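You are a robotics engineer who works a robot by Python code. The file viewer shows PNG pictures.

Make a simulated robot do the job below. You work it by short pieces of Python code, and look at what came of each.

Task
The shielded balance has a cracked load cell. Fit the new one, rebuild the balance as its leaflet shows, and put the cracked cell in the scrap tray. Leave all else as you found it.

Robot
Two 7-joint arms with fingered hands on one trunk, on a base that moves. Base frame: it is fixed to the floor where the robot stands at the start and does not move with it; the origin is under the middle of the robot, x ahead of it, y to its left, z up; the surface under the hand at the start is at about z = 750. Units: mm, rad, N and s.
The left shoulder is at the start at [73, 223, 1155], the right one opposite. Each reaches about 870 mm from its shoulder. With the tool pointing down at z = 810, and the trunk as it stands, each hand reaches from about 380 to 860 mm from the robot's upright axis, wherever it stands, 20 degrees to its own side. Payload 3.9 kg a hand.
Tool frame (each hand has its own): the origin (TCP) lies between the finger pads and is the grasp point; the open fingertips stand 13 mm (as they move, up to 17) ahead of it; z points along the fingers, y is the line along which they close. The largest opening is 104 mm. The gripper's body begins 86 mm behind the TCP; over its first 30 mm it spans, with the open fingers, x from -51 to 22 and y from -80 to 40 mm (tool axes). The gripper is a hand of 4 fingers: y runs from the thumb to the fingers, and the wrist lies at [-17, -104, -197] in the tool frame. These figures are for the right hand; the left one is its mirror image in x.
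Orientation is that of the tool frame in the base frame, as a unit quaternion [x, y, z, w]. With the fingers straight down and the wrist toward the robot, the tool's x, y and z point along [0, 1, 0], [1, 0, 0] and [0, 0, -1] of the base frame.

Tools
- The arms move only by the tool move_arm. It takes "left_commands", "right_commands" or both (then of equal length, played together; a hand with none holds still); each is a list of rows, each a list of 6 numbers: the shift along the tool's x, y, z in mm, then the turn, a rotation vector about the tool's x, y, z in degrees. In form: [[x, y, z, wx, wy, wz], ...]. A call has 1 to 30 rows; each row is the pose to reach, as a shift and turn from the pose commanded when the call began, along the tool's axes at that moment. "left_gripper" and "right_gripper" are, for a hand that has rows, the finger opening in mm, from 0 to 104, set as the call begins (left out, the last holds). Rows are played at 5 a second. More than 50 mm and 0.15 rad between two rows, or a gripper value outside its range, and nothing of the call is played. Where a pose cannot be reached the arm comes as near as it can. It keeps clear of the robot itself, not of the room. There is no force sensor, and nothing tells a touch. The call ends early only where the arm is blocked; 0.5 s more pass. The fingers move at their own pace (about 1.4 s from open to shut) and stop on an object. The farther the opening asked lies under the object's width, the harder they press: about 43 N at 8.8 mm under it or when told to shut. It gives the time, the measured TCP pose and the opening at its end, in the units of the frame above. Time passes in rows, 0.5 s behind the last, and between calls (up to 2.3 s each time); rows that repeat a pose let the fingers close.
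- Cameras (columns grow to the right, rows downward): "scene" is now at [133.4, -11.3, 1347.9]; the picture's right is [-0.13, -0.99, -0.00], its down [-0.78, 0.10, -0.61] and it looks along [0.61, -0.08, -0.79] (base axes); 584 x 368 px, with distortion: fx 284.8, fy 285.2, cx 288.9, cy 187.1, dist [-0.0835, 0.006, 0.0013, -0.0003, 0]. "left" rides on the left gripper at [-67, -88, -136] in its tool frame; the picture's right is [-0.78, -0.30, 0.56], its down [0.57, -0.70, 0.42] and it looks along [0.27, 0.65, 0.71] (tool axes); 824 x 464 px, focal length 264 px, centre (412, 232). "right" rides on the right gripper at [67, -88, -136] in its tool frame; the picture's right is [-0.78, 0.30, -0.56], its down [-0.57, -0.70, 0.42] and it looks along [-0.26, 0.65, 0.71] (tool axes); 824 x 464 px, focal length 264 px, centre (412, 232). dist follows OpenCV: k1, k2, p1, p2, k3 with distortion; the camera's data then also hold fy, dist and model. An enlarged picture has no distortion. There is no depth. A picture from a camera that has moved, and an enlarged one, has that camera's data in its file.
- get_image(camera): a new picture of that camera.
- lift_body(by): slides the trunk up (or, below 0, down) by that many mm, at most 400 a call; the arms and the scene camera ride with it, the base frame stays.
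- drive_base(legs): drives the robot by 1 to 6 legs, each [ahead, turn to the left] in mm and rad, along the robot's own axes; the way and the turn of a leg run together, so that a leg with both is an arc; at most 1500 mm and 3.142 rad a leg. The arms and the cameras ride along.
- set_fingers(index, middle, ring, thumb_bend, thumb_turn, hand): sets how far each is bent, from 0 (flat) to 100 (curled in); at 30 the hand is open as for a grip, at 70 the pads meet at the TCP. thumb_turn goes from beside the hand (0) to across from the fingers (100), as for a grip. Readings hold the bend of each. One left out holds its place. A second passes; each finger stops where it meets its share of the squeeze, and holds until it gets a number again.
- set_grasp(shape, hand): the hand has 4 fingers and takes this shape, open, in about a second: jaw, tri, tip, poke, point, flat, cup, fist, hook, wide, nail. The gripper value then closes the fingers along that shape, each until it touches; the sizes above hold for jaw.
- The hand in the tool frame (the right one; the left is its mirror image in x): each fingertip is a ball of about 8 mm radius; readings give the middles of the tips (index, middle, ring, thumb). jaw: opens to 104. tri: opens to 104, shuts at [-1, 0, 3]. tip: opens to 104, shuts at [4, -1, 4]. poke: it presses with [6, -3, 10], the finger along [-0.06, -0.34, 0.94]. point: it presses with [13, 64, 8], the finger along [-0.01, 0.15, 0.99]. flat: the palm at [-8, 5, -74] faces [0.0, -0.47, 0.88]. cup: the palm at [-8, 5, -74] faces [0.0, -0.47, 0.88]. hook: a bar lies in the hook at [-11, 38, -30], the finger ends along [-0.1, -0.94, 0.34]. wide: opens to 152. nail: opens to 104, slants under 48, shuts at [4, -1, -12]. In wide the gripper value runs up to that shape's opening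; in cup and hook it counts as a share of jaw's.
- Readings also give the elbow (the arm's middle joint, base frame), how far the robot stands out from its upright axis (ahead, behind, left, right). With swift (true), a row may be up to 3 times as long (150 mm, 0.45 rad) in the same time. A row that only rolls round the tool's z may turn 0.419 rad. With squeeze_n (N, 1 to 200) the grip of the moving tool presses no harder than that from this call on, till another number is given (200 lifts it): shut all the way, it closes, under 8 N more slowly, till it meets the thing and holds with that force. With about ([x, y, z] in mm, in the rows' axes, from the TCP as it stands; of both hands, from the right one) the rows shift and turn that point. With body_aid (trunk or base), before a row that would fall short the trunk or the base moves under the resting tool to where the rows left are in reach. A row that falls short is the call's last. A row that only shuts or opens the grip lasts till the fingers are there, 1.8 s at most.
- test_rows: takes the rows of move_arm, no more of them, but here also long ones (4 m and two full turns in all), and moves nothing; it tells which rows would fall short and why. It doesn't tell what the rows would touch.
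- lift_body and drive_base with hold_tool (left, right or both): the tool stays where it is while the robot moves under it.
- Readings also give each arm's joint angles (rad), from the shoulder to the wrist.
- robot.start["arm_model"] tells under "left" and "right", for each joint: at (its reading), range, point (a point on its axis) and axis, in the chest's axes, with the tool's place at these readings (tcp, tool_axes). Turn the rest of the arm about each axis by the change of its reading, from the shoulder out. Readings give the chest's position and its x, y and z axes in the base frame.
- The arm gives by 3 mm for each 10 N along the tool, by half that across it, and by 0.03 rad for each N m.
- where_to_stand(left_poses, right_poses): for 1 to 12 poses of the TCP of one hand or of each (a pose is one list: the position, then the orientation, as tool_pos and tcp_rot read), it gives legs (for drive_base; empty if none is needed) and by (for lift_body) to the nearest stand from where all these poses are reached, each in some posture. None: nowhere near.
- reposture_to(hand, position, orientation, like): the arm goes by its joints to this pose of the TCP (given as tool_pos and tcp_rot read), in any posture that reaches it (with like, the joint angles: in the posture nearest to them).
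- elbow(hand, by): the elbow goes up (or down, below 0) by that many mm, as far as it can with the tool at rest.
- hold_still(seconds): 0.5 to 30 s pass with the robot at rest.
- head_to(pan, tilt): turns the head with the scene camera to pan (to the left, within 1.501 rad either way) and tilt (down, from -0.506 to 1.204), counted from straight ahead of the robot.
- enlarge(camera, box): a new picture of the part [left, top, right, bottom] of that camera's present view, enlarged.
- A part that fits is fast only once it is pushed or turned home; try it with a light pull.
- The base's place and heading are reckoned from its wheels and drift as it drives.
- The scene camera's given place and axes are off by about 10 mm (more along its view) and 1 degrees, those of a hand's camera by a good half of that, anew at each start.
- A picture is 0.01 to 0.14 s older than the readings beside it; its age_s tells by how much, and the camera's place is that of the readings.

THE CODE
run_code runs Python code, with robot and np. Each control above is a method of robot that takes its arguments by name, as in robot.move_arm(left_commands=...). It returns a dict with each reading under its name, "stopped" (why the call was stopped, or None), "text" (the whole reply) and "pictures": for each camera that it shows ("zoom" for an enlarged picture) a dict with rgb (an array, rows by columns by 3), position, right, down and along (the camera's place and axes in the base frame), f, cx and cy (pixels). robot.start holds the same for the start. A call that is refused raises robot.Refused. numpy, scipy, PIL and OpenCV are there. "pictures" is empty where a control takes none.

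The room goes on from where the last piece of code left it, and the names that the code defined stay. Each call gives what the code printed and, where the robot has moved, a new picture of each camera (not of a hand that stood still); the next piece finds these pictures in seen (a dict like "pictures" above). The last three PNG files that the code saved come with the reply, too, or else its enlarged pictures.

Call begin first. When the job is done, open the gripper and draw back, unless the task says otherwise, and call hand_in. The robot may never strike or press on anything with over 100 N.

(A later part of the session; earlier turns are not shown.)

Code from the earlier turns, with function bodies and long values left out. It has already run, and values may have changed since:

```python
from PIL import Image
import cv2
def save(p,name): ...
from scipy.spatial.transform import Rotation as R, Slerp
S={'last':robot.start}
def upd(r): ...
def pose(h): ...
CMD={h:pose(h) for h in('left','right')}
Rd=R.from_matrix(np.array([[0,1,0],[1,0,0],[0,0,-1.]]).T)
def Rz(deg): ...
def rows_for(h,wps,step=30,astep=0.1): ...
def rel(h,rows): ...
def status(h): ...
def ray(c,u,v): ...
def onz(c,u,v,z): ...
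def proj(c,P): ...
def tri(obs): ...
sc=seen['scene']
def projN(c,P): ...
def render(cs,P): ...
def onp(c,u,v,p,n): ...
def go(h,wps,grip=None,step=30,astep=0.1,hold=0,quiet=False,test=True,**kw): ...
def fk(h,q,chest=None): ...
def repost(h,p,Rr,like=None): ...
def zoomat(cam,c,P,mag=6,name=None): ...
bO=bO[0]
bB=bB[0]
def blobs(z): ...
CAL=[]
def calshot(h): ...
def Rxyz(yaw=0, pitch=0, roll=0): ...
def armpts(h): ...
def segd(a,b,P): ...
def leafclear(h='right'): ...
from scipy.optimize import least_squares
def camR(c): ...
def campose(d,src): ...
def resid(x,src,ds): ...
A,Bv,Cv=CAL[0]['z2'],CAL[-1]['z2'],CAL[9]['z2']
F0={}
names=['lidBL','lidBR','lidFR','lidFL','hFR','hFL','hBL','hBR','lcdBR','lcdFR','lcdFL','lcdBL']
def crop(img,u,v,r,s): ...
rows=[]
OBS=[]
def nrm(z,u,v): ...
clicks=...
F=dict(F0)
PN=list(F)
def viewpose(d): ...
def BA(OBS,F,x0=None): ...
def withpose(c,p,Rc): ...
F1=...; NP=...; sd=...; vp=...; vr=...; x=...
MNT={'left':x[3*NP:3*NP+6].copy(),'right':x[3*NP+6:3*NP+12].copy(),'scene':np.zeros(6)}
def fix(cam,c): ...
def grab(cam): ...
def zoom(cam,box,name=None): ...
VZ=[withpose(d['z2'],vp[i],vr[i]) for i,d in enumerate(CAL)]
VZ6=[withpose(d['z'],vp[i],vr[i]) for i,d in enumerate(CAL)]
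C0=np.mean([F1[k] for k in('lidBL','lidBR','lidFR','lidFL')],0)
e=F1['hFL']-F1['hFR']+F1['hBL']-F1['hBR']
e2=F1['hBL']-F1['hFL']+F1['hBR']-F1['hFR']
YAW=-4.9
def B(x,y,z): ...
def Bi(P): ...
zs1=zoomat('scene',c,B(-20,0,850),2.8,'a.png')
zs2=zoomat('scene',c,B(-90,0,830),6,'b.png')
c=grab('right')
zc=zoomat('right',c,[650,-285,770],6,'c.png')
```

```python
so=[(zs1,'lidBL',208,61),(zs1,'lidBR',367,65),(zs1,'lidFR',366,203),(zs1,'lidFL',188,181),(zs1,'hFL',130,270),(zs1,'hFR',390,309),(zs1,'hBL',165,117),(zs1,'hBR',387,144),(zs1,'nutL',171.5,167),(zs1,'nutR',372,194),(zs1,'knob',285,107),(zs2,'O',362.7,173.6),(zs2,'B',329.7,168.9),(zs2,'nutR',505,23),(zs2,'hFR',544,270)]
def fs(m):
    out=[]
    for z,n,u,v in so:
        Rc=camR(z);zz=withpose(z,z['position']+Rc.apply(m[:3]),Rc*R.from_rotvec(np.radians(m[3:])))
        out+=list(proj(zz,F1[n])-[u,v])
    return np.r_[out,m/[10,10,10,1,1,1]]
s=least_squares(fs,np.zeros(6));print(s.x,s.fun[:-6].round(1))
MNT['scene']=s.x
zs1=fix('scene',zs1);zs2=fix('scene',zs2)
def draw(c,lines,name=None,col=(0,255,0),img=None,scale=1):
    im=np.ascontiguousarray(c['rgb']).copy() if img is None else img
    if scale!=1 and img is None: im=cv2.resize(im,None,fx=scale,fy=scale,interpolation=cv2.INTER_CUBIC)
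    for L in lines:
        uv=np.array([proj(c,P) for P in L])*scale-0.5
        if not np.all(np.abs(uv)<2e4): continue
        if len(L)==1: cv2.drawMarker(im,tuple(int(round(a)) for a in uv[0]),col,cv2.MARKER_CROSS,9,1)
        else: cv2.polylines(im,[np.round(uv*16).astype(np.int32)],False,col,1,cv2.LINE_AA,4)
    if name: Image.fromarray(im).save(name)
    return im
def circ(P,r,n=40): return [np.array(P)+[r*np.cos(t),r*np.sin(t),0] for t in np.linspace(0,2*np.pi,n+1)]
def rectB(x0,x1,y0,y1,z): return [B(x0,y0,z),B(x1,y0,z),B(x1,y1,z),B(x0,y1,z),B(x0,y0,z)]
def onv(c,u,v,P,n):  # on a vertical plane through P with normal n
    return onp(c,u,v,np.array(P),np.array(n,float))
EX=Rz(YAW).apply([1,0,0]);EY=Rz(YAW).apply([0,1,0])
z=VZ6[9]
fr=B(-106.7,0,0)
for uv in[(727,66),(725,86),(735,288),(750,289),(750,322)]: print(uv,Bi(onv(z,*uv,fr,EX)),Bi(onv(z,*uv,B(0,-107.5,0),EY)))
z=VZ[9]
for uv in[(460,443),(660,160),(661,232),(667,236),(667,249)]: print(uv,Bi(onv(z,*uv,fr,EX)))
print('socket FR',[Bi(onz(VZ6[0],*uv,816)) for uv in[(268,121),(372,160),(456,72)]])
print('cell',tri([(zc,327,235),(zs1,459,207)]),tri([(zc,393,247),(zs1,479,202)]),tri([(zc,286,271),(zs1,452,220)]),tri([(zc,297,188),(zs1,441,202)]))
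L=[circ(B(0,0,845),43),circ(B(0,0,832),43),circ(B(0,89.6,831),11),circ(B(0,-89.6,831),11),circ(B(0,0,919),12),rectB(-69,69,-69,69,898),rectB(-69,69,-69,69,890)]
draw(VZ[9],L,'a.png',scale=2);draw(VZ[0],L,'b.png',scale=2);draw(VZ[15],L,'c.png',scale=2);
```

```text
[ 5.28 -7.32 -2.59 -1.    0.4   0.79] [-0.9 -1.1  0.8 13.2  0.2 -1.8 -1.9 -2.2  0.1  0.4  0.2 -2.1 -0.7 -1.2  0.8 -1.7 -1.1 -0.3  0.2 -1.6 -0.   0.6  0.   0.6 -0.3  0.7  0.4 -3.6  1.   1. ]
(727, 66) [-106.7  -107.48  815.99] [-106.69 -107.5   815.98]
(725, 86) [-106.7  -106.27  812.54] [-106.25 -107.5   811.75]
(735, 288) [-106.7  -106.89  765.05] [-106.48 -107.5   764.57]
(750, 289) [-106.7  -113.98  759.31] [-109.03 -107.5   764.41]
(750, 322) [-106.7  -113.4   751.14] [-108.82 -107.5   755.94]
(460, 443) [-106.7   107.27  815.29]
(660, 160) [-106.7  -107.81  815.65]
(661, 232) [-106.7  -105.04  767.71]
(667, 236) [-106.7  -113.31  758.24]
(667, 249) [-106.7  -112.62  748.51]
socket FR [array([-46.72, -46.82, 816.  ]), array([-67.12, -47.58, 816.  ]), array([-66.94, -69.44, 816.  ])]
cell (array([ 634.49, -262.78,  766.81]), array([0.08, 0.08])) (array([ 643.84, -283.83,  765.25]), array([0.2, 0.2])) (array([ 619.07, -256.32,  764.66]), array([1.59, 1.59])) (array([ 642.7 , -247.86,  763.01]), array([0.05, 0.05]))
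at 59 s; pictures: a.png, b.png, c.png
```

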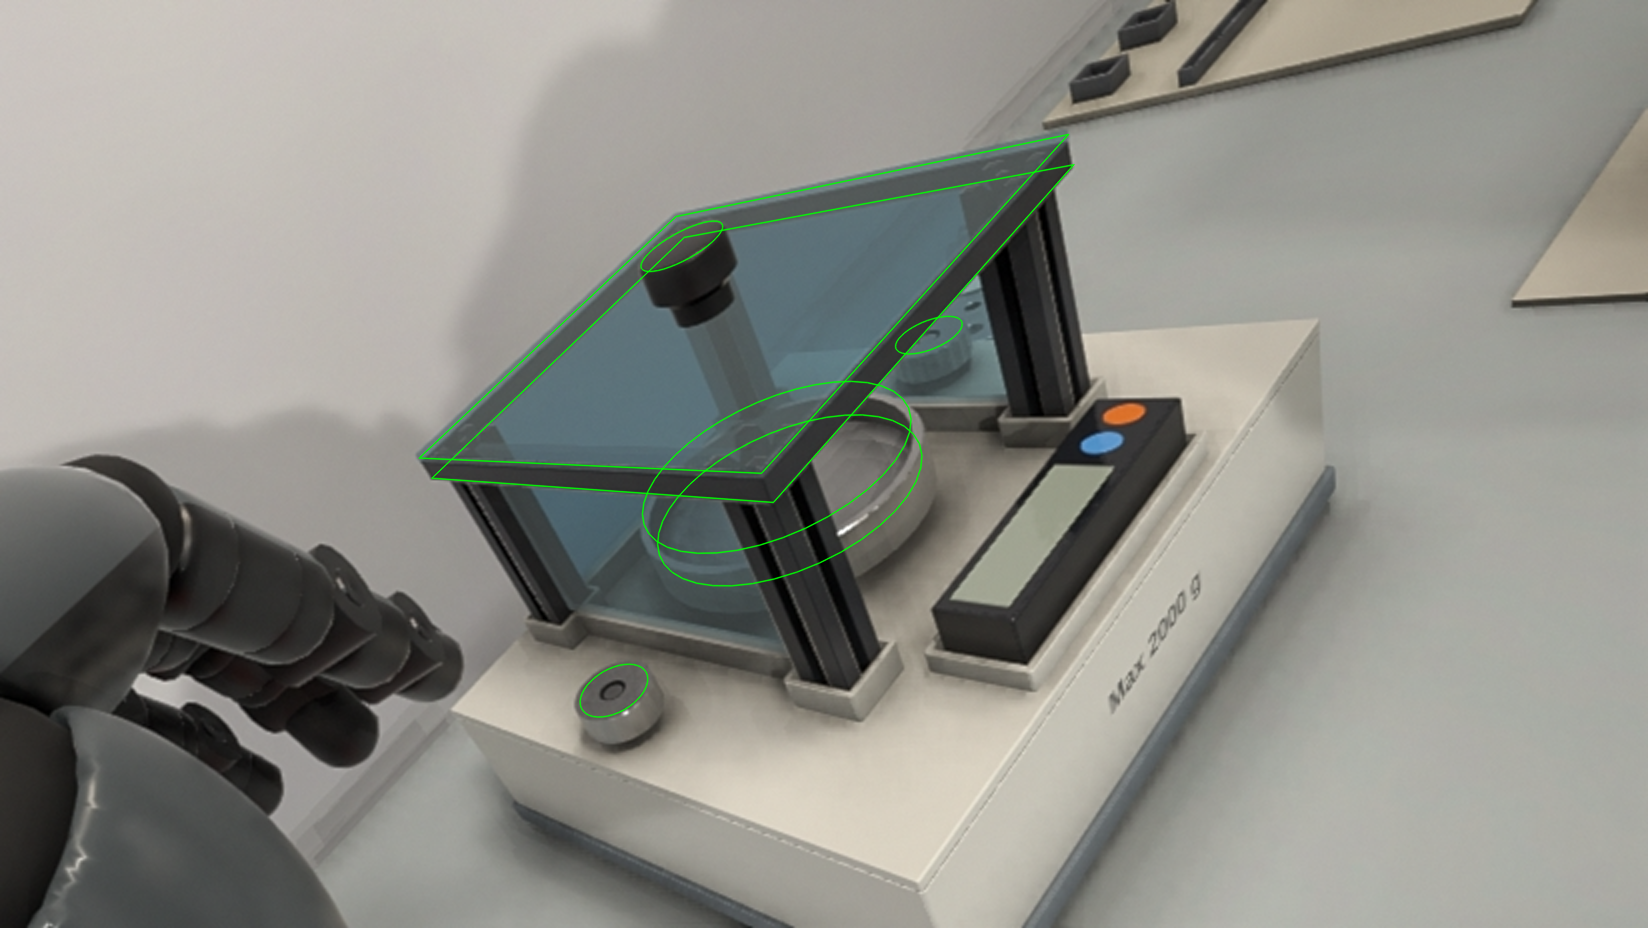

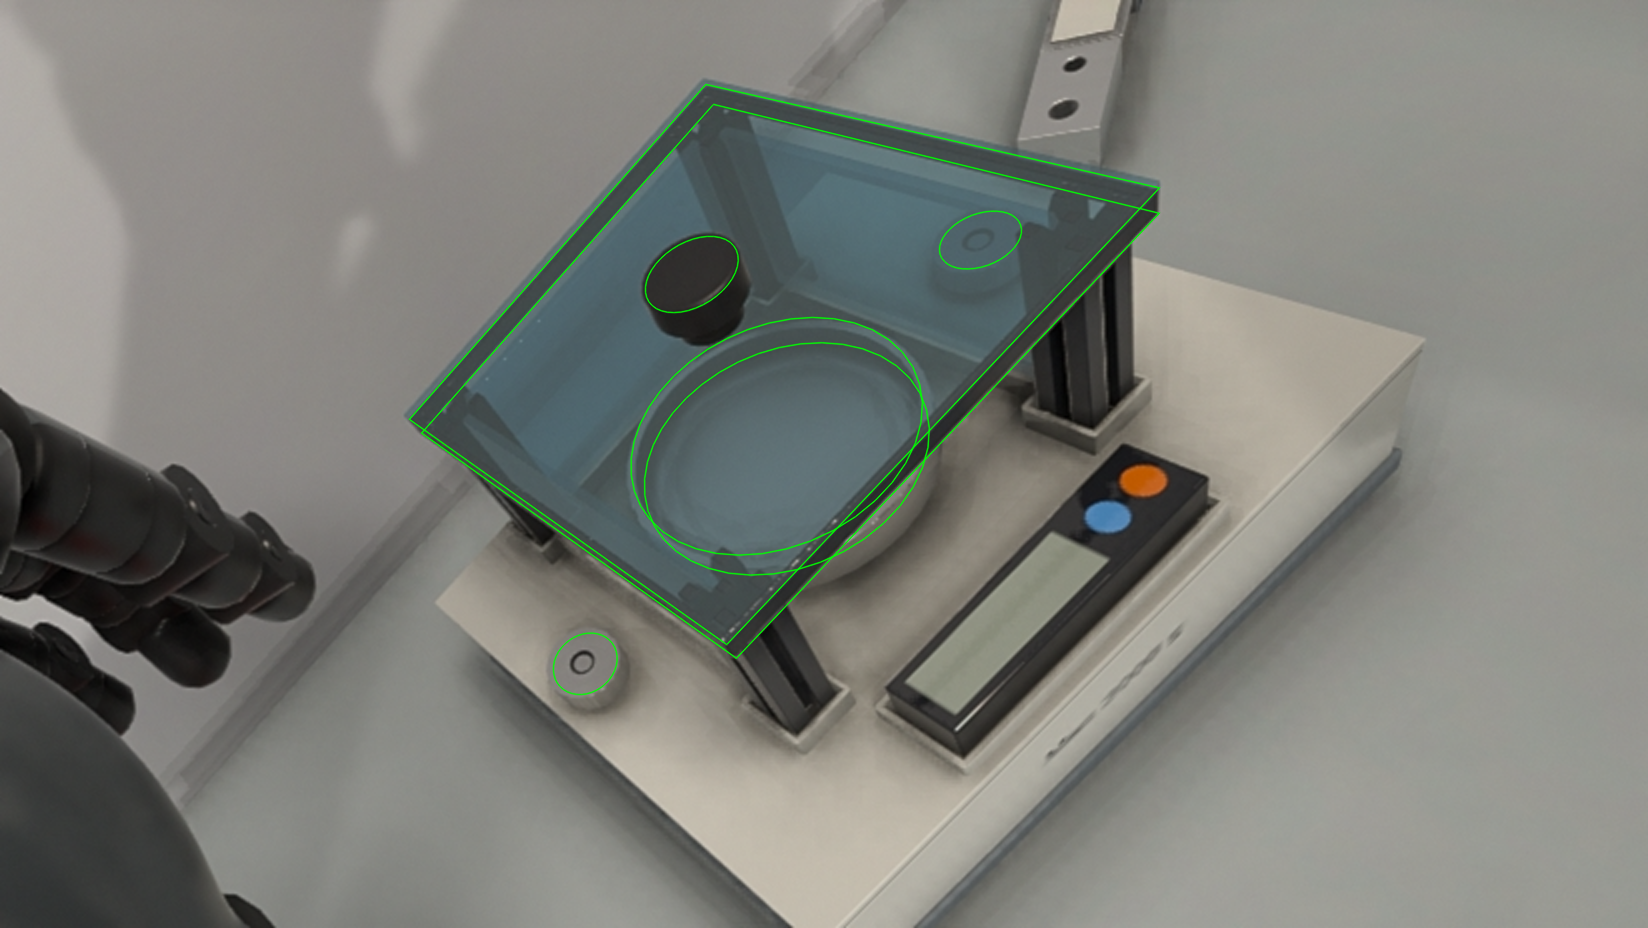

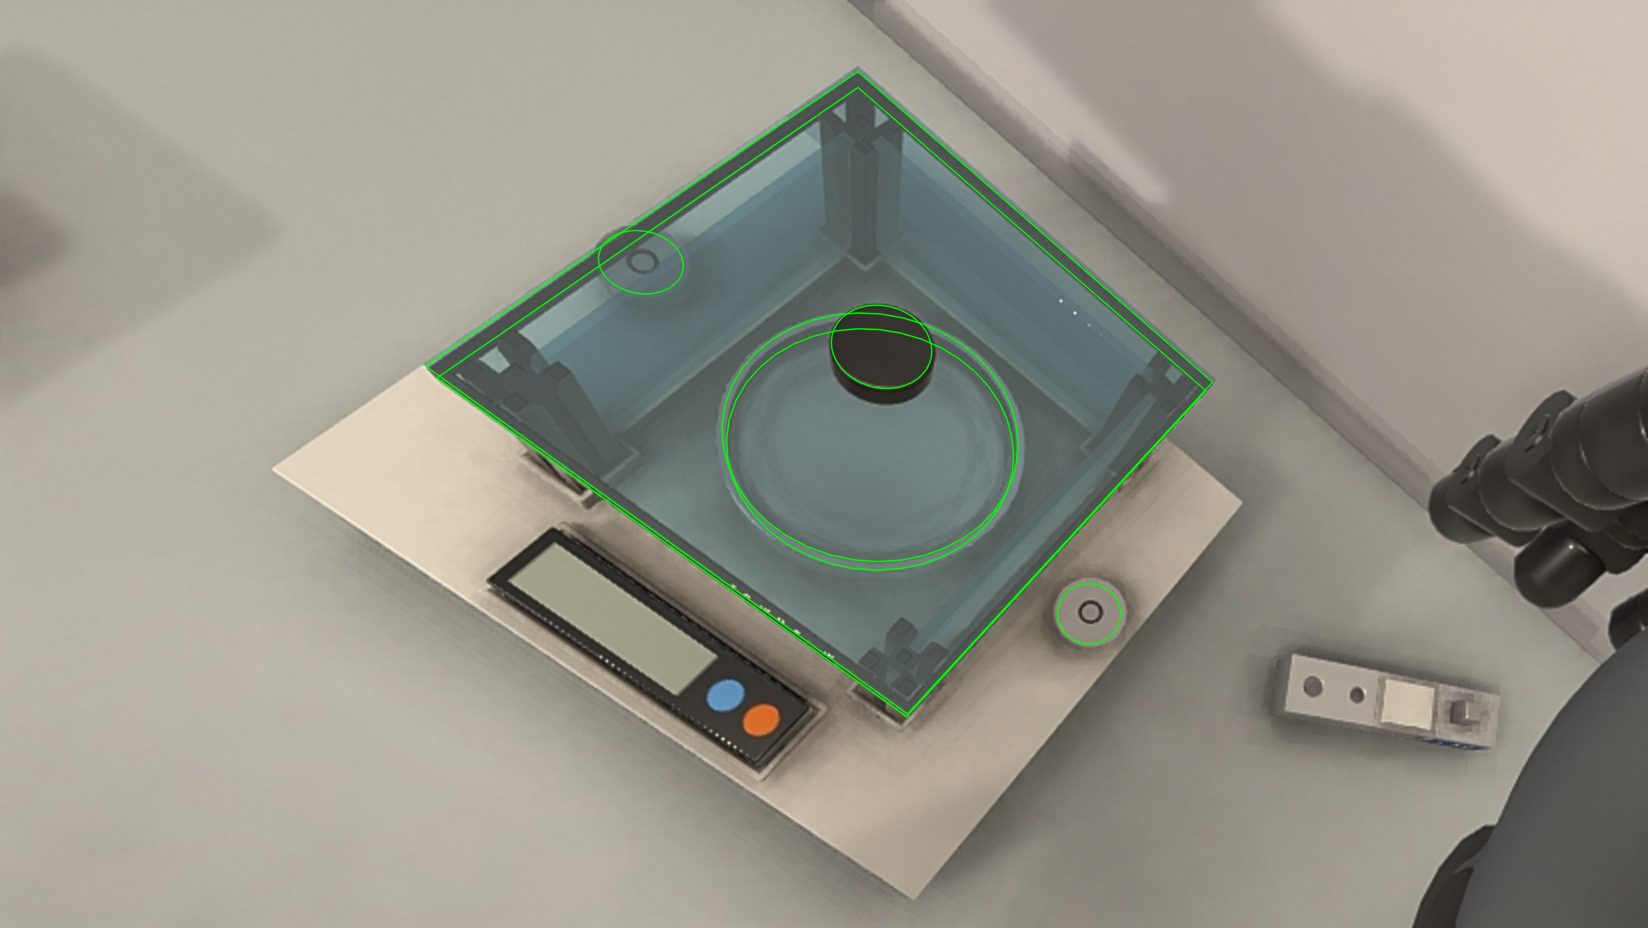

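```python
zs1=dict(zs1);zs2=dict(zs2)
so=[(zs1 if i<11 else zs2,n,u,v) for i,(z,n,u,v) in enumerate(so) if n not in('lidBR',) and not(i==13)]
so=[(zs1 if z['f']<1200 else zs2,n,u,v) for z,n,u,v in so]
s=least_squares(fs,np.zeros(6));print(s.x,s.fun[:-6].round(1)); MNT['scene']=MNT['scene']+s.x
def grip(h,w,n=1,**kw):
    r=upd(robot.move_arm(**{h+'_commands':[[0,0,0,0,0,0]]*n,h+'_gripper':w},**kw)); return r
def shape(h,s): return upd(robot.set_grasp(shape=s,hand=h))
def tips(h): 
    print(h,S[h+'_shape'],'w',S[h+'_width'],'bend',S[h+'_bend'],'tips',S[h+'_fingertips'])
go('left',(np.array([500,130,1020.]),Rz(-90)*Rd))
HS={}
ims=[]
for s_ in('jaw','tri','tip','nail'):
    shape('left',s_); row=[]
    for w in(45,25,4):
        grip('left',w); tips('left')
        c=grab('scene'); z=zoomat('scene',c,CMD['left'][0]+[0,20,45],3); HS[s_,w]=(z,pose('left'),S['left_fingertips']); row.append(z['rgb'])
    ims.append(np.hstack(row))
Image.fromarray(np.vstack(ims)).save('a.png')
```

```text
[-2.49  1.85 -3.33  0.14  0.15 -0.11] [-0.   0.1  0.1 -1.4 -0.9 -2.   1.1  0.1 -0.3 -2.2 -0.  -0.4  0.3 -0.5 -0.3  0.2 -0.2 -0.8  0.5  1.5  0.2  0.7  0.   0.8 -0.2  0.9]
left pos [ 501.5  131.3 1019.1] err [ 1.5  1.3 -0.9] aerr [0.3 0.  0.1] w 103.5 q [0.805, 1.058, -0.428, 2.018, 1.819, -1.482, -0.557] t 63.0
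left jaw w 45.3 bend [53.0, 53.0, 52.0, 52.0, 100.0] tips [[-9.2, 30.1, 3.9], [10.7, 30.5, 4.2], [32.9, 30.9, 0.4], [0.3, -31.6, 3.1]]
left jaw w 25.4 bend [62.0, 61.0, 60.0, 61.0, 100.0] tips [[-9.7, 18.9, 3.2], [11.2, 20.3, 2.7], [31.5, 19.1, -0.5], [-0.1, -20.3, 3.0]]
left jaw w 5.2 bend [70.0, 70.0, 68.0, 73.0, 100.0] tips [[-7.6, 8.1, 2.7], [11.3, 8.4, 2.1], [29.0, 10.6, 1.5], [0.5, -4.0, 0.8]]
left tri w 44.2 bend [53.0, 53.0, 95.0, 53.0, 100.0] tips [[-10.0, 30.2, 4.3], [10.2, 30.1, 4.7], [30.0, -6.4, -54.0], [-0.6, -30.9, 3.2]]
left tri w 24.8 bend [61.0, 60.0, 95.0, 61.0, 100.0] tips [[-9.7, 19.6, 4.7], [10.7, 20.6, 4.1], [30.0, -6.4, -54.0], [-0.8, -20.7, 2.8]]
left tri w 5.5 bend [69.0, 69.0, 95.0, 68.0, 100.0] tips [[-7.7, 8.6, 3.5], [11.5, 8.3, 3.5], [30.0, -6.4, -54.0], [0.2, -9.0, 2.9]]
left tip w 44.0 bend [54.0, 93.0, 95.0, 53.0, 100.0] tips [[-8.6, 28.2, 4.3], [11.5, -2.6, -46.0], [29.6, -7.1, -54.4], [-0.4, -30.0, 2.9]]
left tip w 25.2 bend [62.0, 93.0, 95.0, 60.0, 100.0] tips [[-8.1, 17.1, 4.7], [10.8, -3.5, -46.4], [30.3, -7.7, -54.2], [-0.4, -20.0, 2.4]]
left tip w 4.5 bend [72.0, 95.0, 96.0, 68.0, 100.0] tips [[-6.5, 2.3, 1.9], [11.1, -2.5, -48.5], [30.2, -7.2, -56.0], [1.6, -5.6, 1.5]]
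left nail w 43.9 bend [62.0, 93.0, 95.0, 41.0, 100.0] tips [[-9.8, 29.7, -10.3], [11.0, -4.5, -45.6], [29.6, -7.2, -53.3], [-0.3, -31.1, -12.6]]
left nail w 25.0 bend [72.0, 93.0, 95.0, 50.0, 100.0] tips [[-9.3, 18.0, -12.2], [11.0, -4.5, -45.6], [29.6, -7.2, -53.3], [-1.0, -19.5, -13.6]]
left nail w 3.8 bend [76.0, 93.0, 96.0, 51.0, 100.0] tips [[-7.6, 6.4, -13.3], [11.5, -2.6, -46.2], [29.5, -7.0, -55.5], [-1.1, -10.1, -13.8]]
at 86 s; pictures: scene, left, a.png
```

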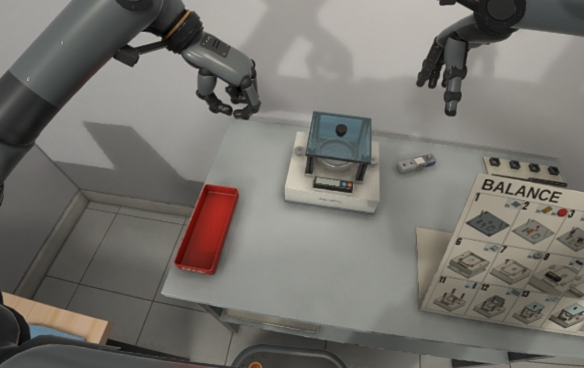

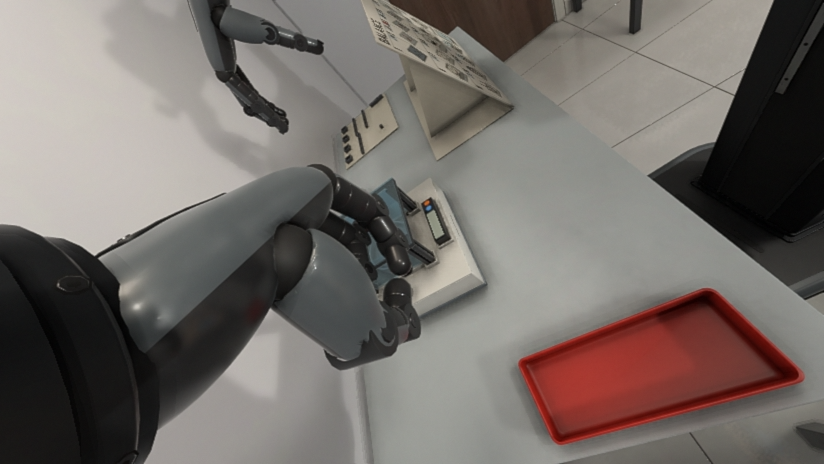

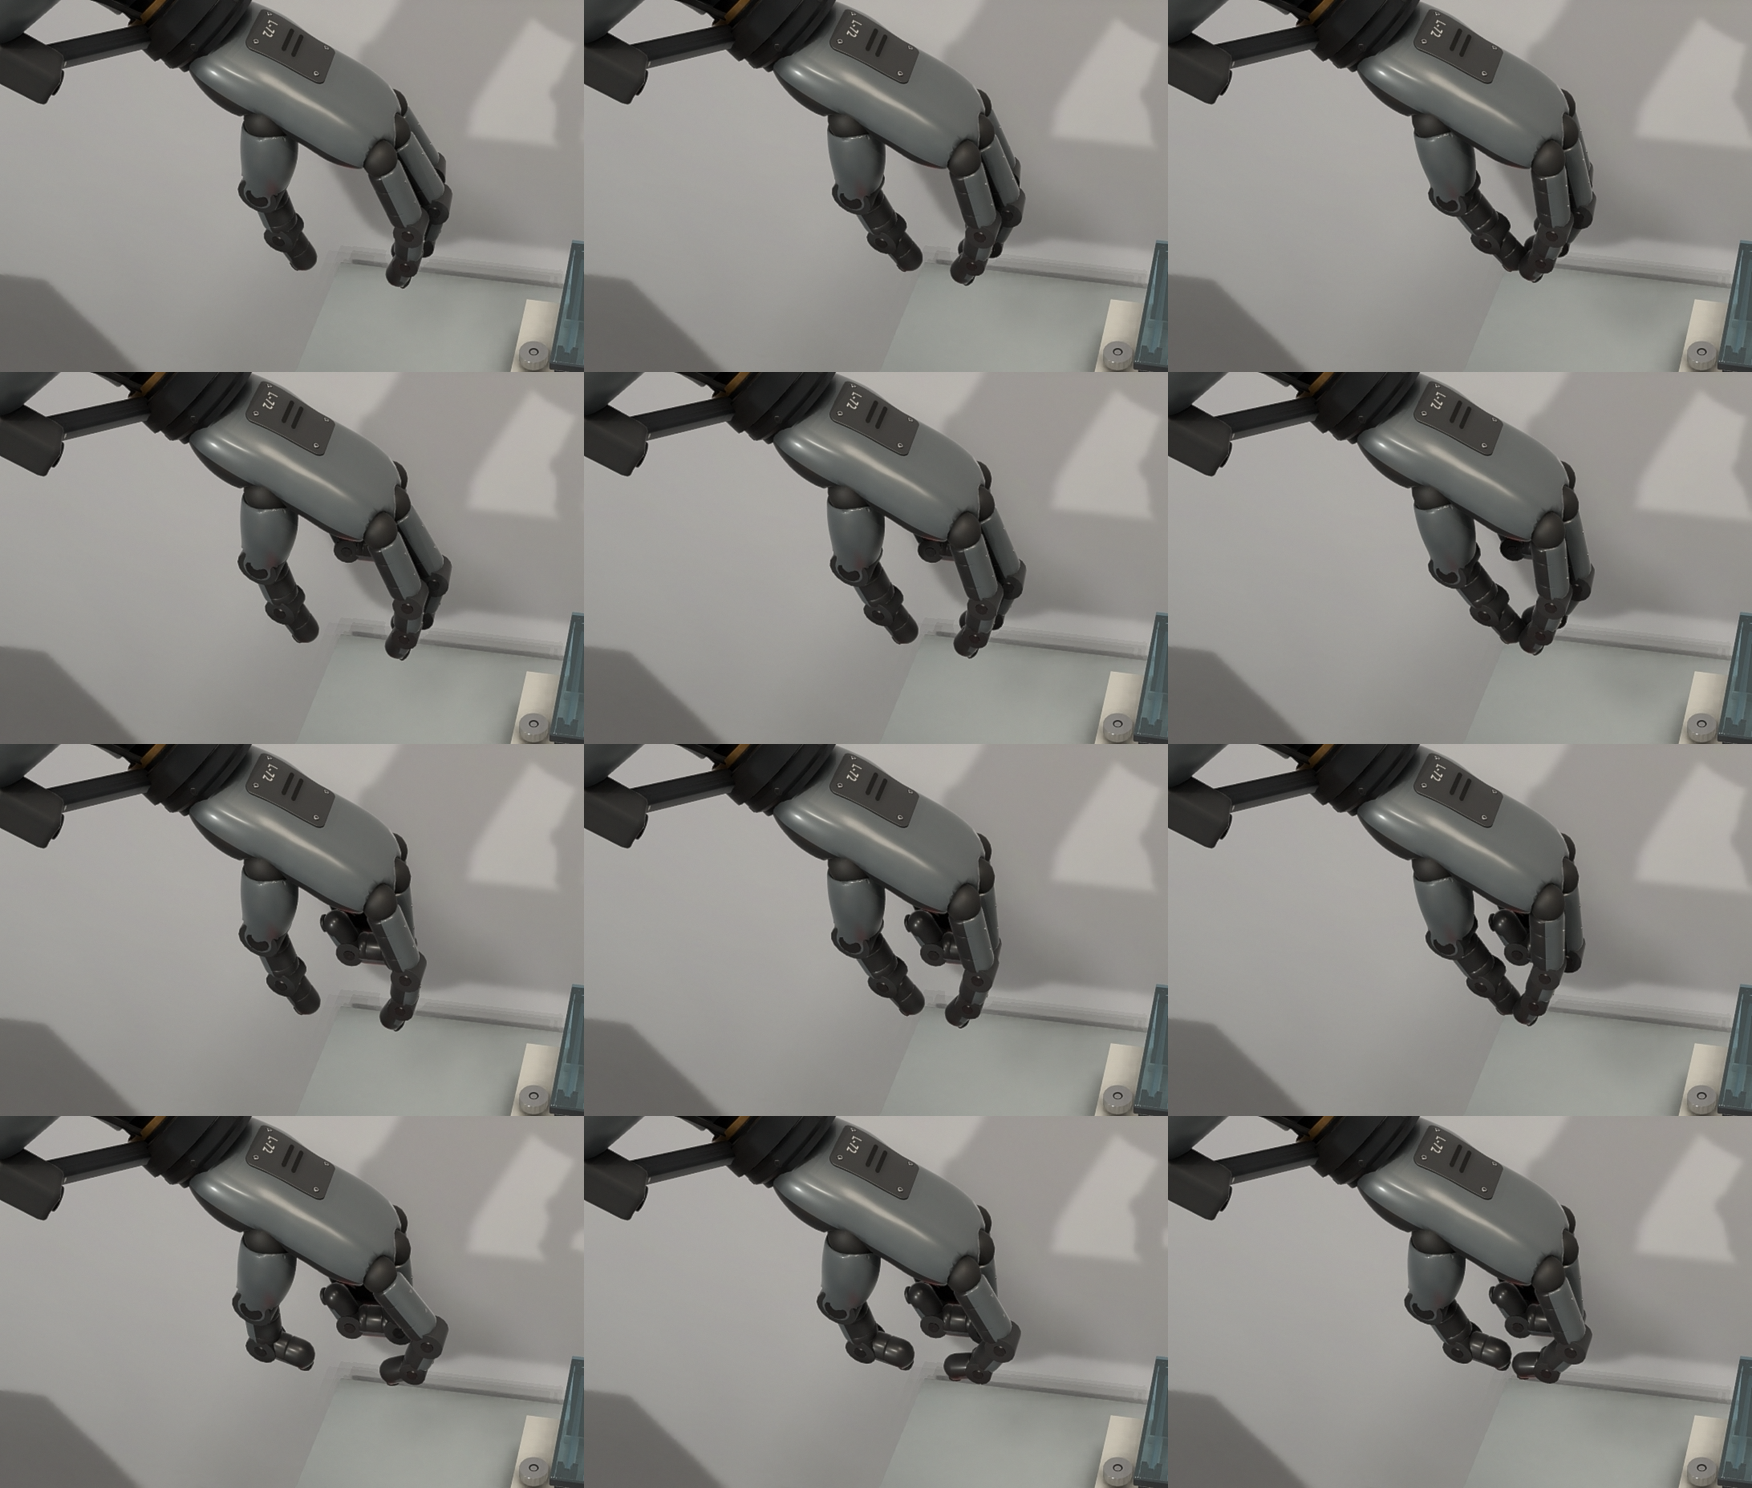

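```python
shape('left','tri')
cl=grab('left')
go('left',(np.array([480,300,1040.]),Rz(-30)*Rd),grip=50)
cs=grab('scene')
def ortho(cs_,x0,x1,y0,y1,z,res,name=None,frame='base',grid=50):
    xs=np.arange(x1,x0,-res);ys=np.arange(y1,y0,-res)
    X,Y=np.meshgrid(xs,ys,indexing='ij'); P=np.stack([X,Y,np.full_like(X,z)],-1).astype(float)
    if frame=='B': P=(Rz(YAW).apply(P.reshape(-1,3))+C0).reshape(P.shape)
    im=render(cs_,P)
    if grid:
        ov=im.copy()
        for gx in np.arange(np.ceil(x0/grid)*grid,x1,grid):
            r_=int(round((x1-gx)/res)); cv2.line(ov,(0,r_),(im.shape[1],r_),(255,255,0),1); cv2.putText(im,'%g'%gx,(2,r_-2),0,0.4,(255,0,0),1);cv2.putText(ov,'%g'%gx,(2,r_-2),0,0.4,(255,0,0),1)
        for gy in np.arange(np.ceil(y0/grid)*grid,y1,grid):
            c_=int(round((y1-gy)/res)); cv2.line(ov,(c_,0),(c_,im.shape[0]),(255,255,0),1); cv2.putText(im,'%g'%gy,(c_+2,12),0,0.4,(255,0,0),1);cv2.putText(ov,'%g'%gy,(c_+2,12),0,0.4,(255,0,0),1)
        im=cv2.addWeighted(im,0.65,ov,0.35,0)
    if name: Image.fromarray(im).save(name)
    return im
t=[zoom('scene',b) for b in([150,100,370,240],[150,200,370,340],[350,100,570,240],[350,200,570,340])]
ortho([cs]+t,150,850,-720,350,750,0.8,'a.png');
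print('foot corner',tri([(cs,415,227),(VZ[9],757,151),(VZ[8],612,97)]))
print('rack corner',tri([(cs,483,157),(VZ[9],522,62),(VZ[8],386,94)]))
print('leaf TL',tri([(cs,480,173),(fix('scene',sc),280.5,122.5),(cl,403,53)]))
print('leaf BL',tri([(cs,420,310),(cl,513,108)]))
```

```text
left pos [ 481.9  298.7 1040.2] err [ 1.9 -1.3  0.2] aerr [ 0.2 -0.   0. ] w 48.8 q [-0.068, 1.518, 0.316, 2.3, 1.573, -1.159, 0.202] t 90.7
foot corner (array([ 457.09, -269.47,  753.97]), array([1.36, 0.47, 0.9 ]))
rack corner (array([ 702.14, -514.78,  753.92]), array([0.44, 1.59, 1.44]))
leaf TL (array([ 409.06, -266.08, 1002.91]), array([18.28, 12.49, 30.76]))
leaf BL (array([ 268.3 , -252.41,  751.71]), array([0.65, 0.65]))
at 91 s; pictures: scene, left, a.png
```

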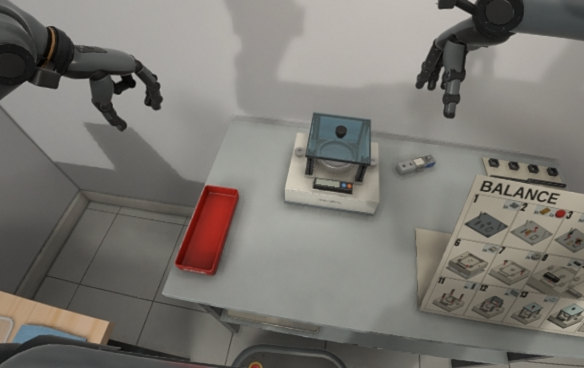

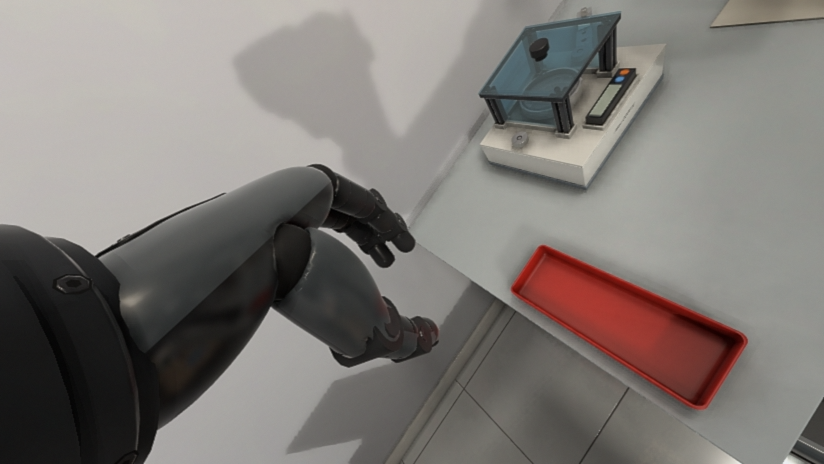

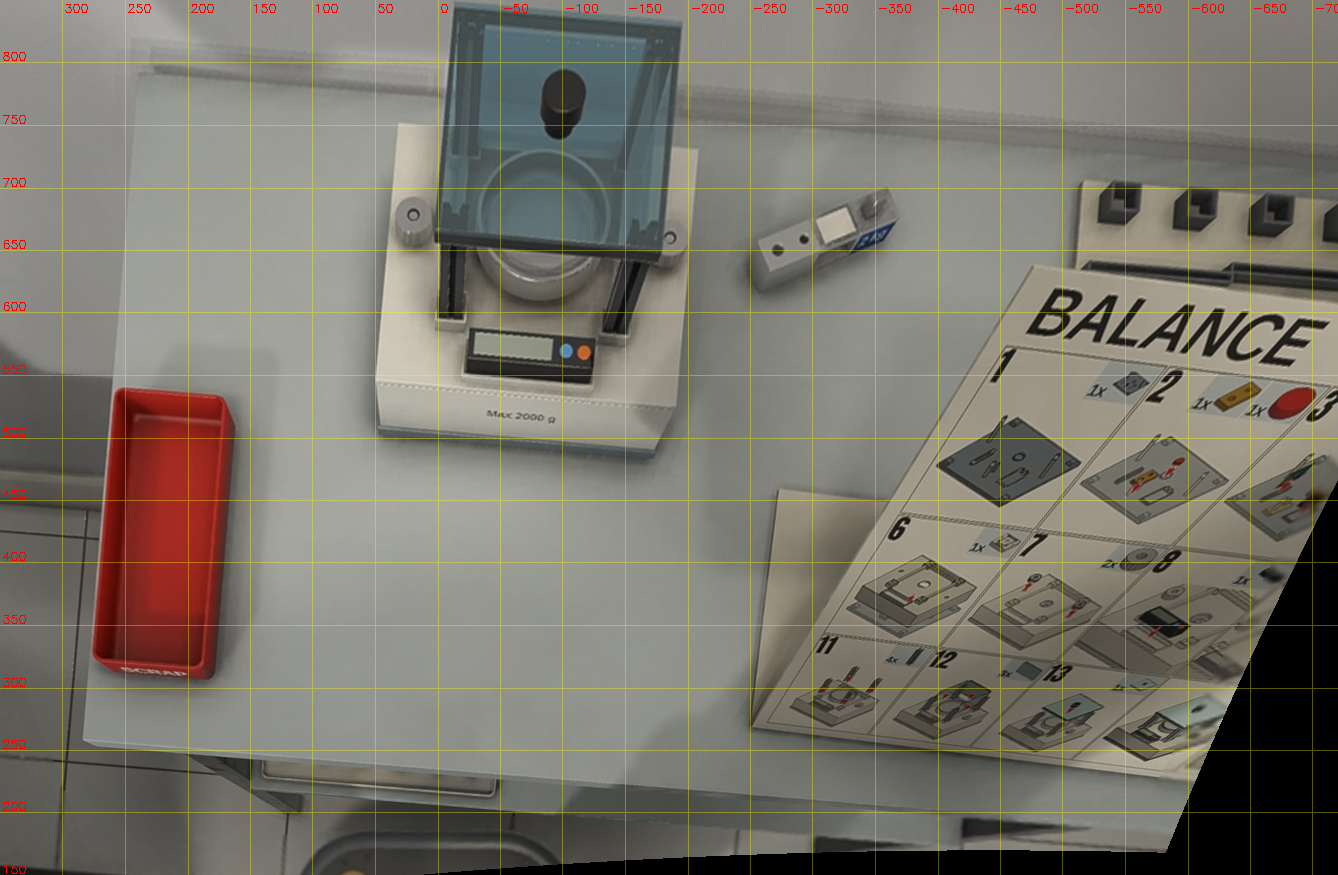

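```python
PAIRS={h:[(d['rot'].inv().apply(d['c']['position']-d['pos']),d['rot'].inv()*camR(d['c'])) for d in CAL if d['h']==h] for h in('left','right')}
EST={}
def grab(cam):
    r=robot.get_image(camera=cam); upd(r); c=r['pictures'][cam]
    if cam!='scene':
        p,Rr=pose(cam); pr=(Rr.inv().apply(c['position']-p),Rr.inv()*camR(c))
        if np.linalg.norm(pr[0]-PAIRS[cam][-1][0])>1e-6: PAIRS[cam].append(pr)
        t=np.mean([a for a,b in PAIRS[cam]],0);Rm=R.concatenate([b for a,b in PAIRS[cam]]).mean()
        R2=camR(c)*Rm.inv(); p2=np.array(c['position'])-R2.apply(t)
        EST[cam]=((p+p2)/2,R.concatenate([Rr,R2]).mean())
    return fix(cam,c)
def est(h):
    grab(h); return EST[h]
def tipsW(h):
    p,Rr=est(h); return p+Rr.apply(np.array(S[h+'_fingertips']))
def RB(yaw=0,pitch=0,roll=0): return Rz(YAW)*Rxyz(yaw,pitch,roll)
def trim(h,p,tol=0.6,**kw):
    e=np.array(p)-est(h)[0]
    if np.linalg.norm(e)>tol:
        assert np.linalg.norm(e)<8,e
        go(h,(CMD[h][0]+e,None),hold=1,quiet=True,**kw)
    e=est(h)[0]-p; print('trim left over',e); return e
def look(cam,P,mag,name=None,lines=None):
    c=grab(cam); z=zoomat(cam,c,P,mag,name)
    if lines is not None: draw(z,lines,name)
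    return z
RL=RB(-25)
go('left',[(np.array([520,100,1000.]),RL),(B(0,0,960),RL)],grip=48,hold=1)
# right hand as a viewer
go('right',(np.array([560,-290,1000.]),Rxyz(35,10)))
go('left',(B(0,0,935),RL),step=10,hold=1); trim('left',B(0,0,935))
go('left',(CMD['left'][0]+[0,0,-18],RL),step=6,hold=1)
print(Bi(tipsW('left')))
look('left',B(0,0,915),3,'a.png',[circ(B(0,0,919.5),12.5)]);look('right',B(0,0,915),5,'b.png');look('scene',B(0,0,915),5,'c.png');
```

```text
left pos [598.4 -69.6 959. ] err [ 1.13  1.4  -1.  ] aerr [ 0.1 -0.2 -0.1] w 47.8 q [1.133, 0.559, -1.03, 1.768, 0.806, -1.297, 0.829] t 94.2
right pos [ 559.9 -289.2 1000.6] err [-0.1  0.8  0.6] aerr [ 0.2 -0.2  0.2] w 103.7 q [-0.873, 2.096, 0.778, 2.018, 2.04, -0.426, -0.161] t 96.3
left pos [596.7 -71.4 934.3] err [-0.57 -0.4  -0.7 ] aerr [ 0.2 -0.1 -0.1] w 47.8 q [1.096, 0.546, -1.059, 1.754, 0.759, -1.258, 0.836] t 97.3
trim left over [0.01 0.96 1.45]
left pos [597.4 -71.4 918.7] err [-0.48 -0.95  0.59] aerr [ 0.2 -0.1 -0.1] w 47.8 q [1.073, 0.541, -1.075, 1.74, 0.733, -1.232, 0.838] t 99.1
[[ 25.89 -22.55 915.04]
 [ 33.81  -3.95 915.12]
 [  6.55  29.73 972.16]
 [-28.83  14.84 915.12]]
at 99 s; pictures: scene, right, left, a.png, b.png, c.png
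```

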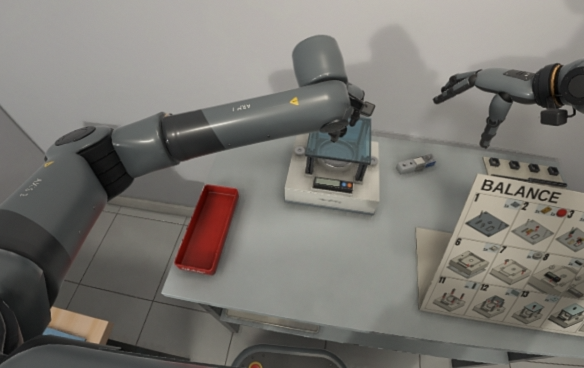

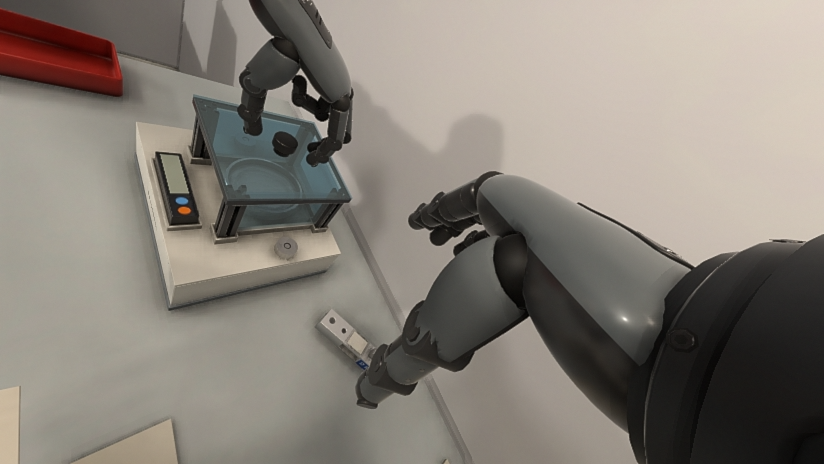

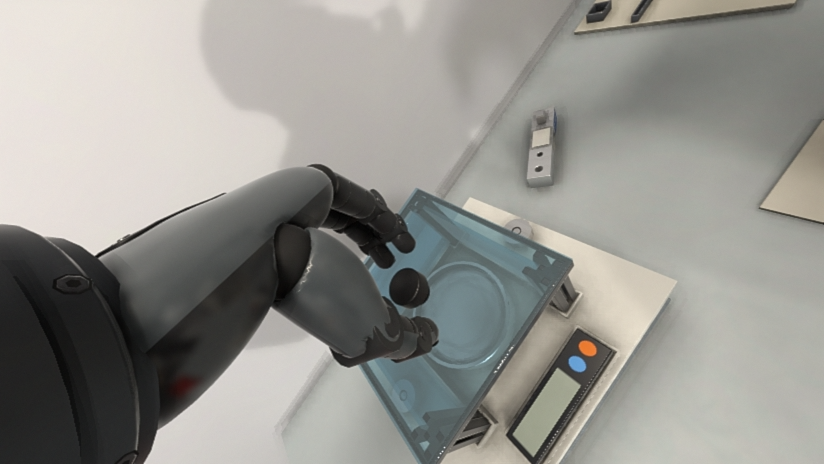

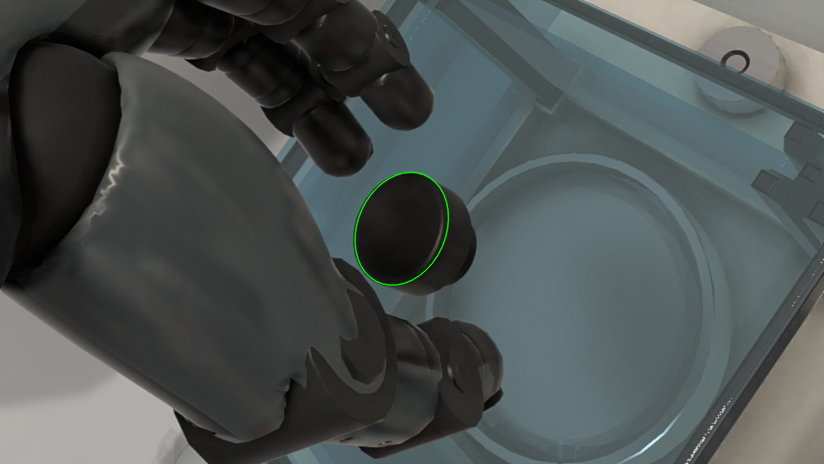

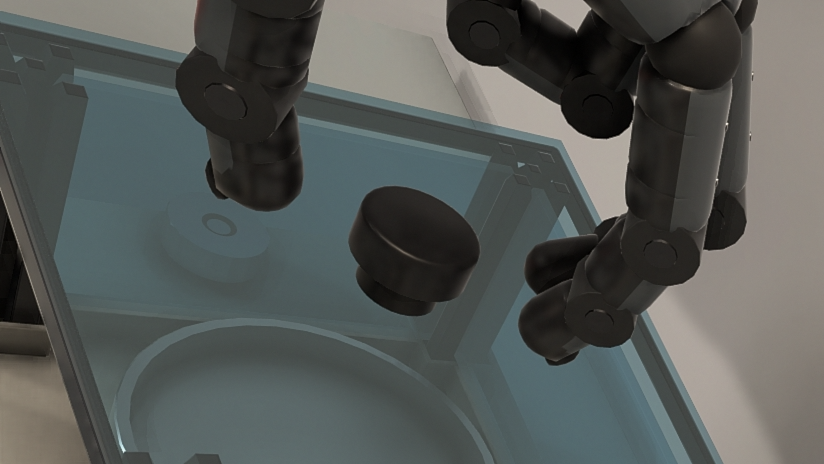

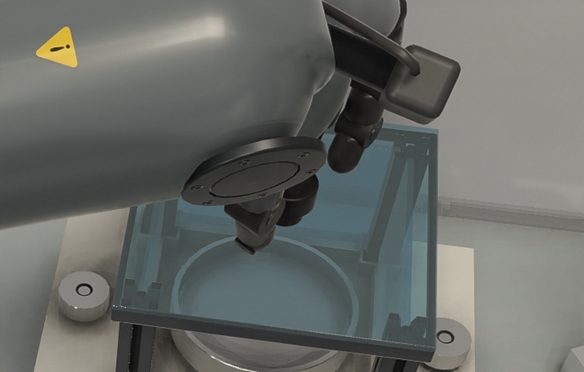

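```python
go('left',(CMD['left'][0]+[0,0,-2],RL),hold=1)
grip('left',0,squeeze_n=18); tips('left'); print(Bi(tipsW('left')))
LIDPICK=(CMD['left'],est('left'))
go('left',(CMD['left'][0]+[0,0,16],RL),step=4,hold=1); tips('left')
L=[rectB(-69,69,-69,69,916),rectB(-69,69,-69,69,906)]
look('left',B(0,0,915),2,'a.png',L);look('right',B(0,0,895),3,'b.png',L);
```

```text
left pos [598.5 -71.2 916.4] err [ 0.62 -0.75  0.29] aerr [ 0.2 -0.1 -0.1] w 47.8 q [1.07, 0.539, -1.079, 1.738, 0.73, -1.229, 0.838] t 99.6
left tri w 14.8 bend [65.0, 66.0, 99.0, 61.0, 100.0] tips [[-8.3, 14.1, 3.7], [11.6, 13.2, 4.1], [30.0, -6.9, -60.5], [-0.1, -20.0, 2.8]]
[[ 10.   -13.78 912.29]
 [ 17.62   4.63 911.95]
 [  7.06  29.66 976.58]
 [-17.41   8.1  913.17]]
left pos [598.8 -68.2 932.4] err [0.92 2.25 0.29] aerr [ 0.1 -0.2 -0.1] w 14.5 q [1.087, 0.548, -1.056, 1.752, 0.756, -1.255, 0.831] t 102.7
left tri w 14.5 bend [65.0, 66.0, 100.0, 61.0, 100.0] tips [[-8.3, 14.1, 3.7], [11.6, 13.2, 4.1], [29.8, -4.6, -64.3], [-0.1, -20.0, 2.8]]
at 103 s; pictures: scene, left, a.png, b.png
```

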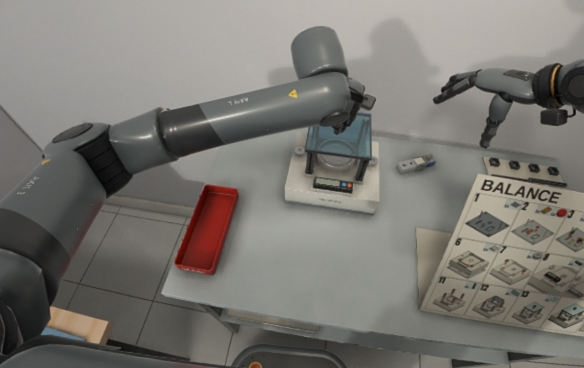

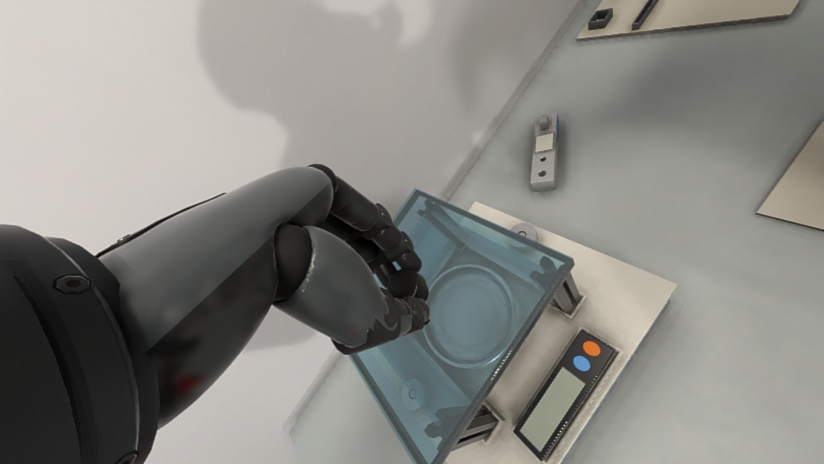

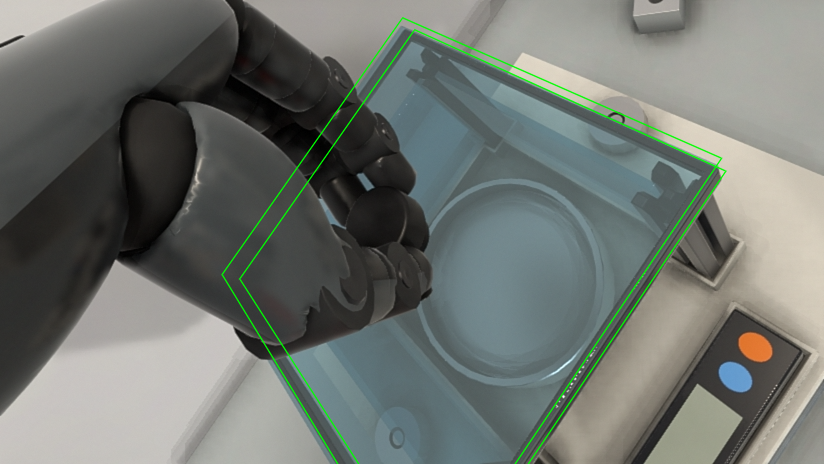

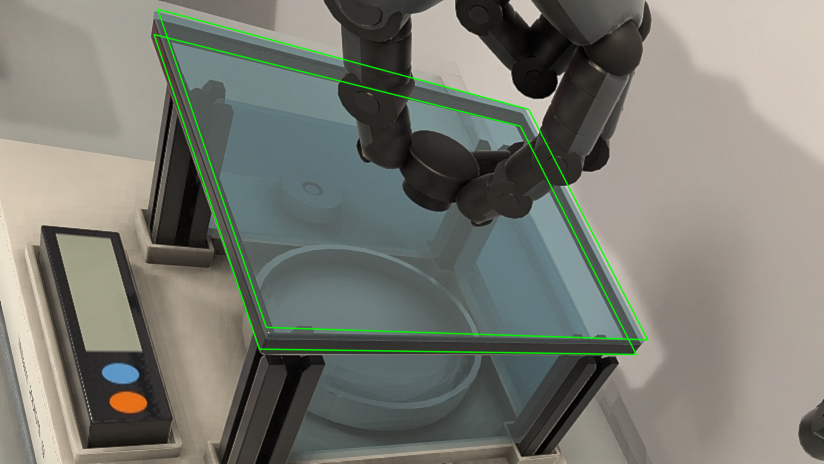

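```python
go('left',[(CMD['left'][0]+[0,0,20],RL),(np.array([685,150,950.]),RL),(np.array([685,150,800.]),RL)],step=20,hold=1)
c=grab('scene'); z=zoomat('scene',c,[680,130,770],3,'a.png')
look('left',[680,130,770],1.5,'b.png');
```

```text
left pos [683.6 149.6 800.9] err [-1.4 -0.4  0.9] aerr [ 0.1 -0.2 -0.1] w 13.9 q [0.831, 0.794, -0.97, 1.475, 0.953, -0.836, 0.302] t 107.4
at 107 s; pictures: scene, left, a.png, b.png
```

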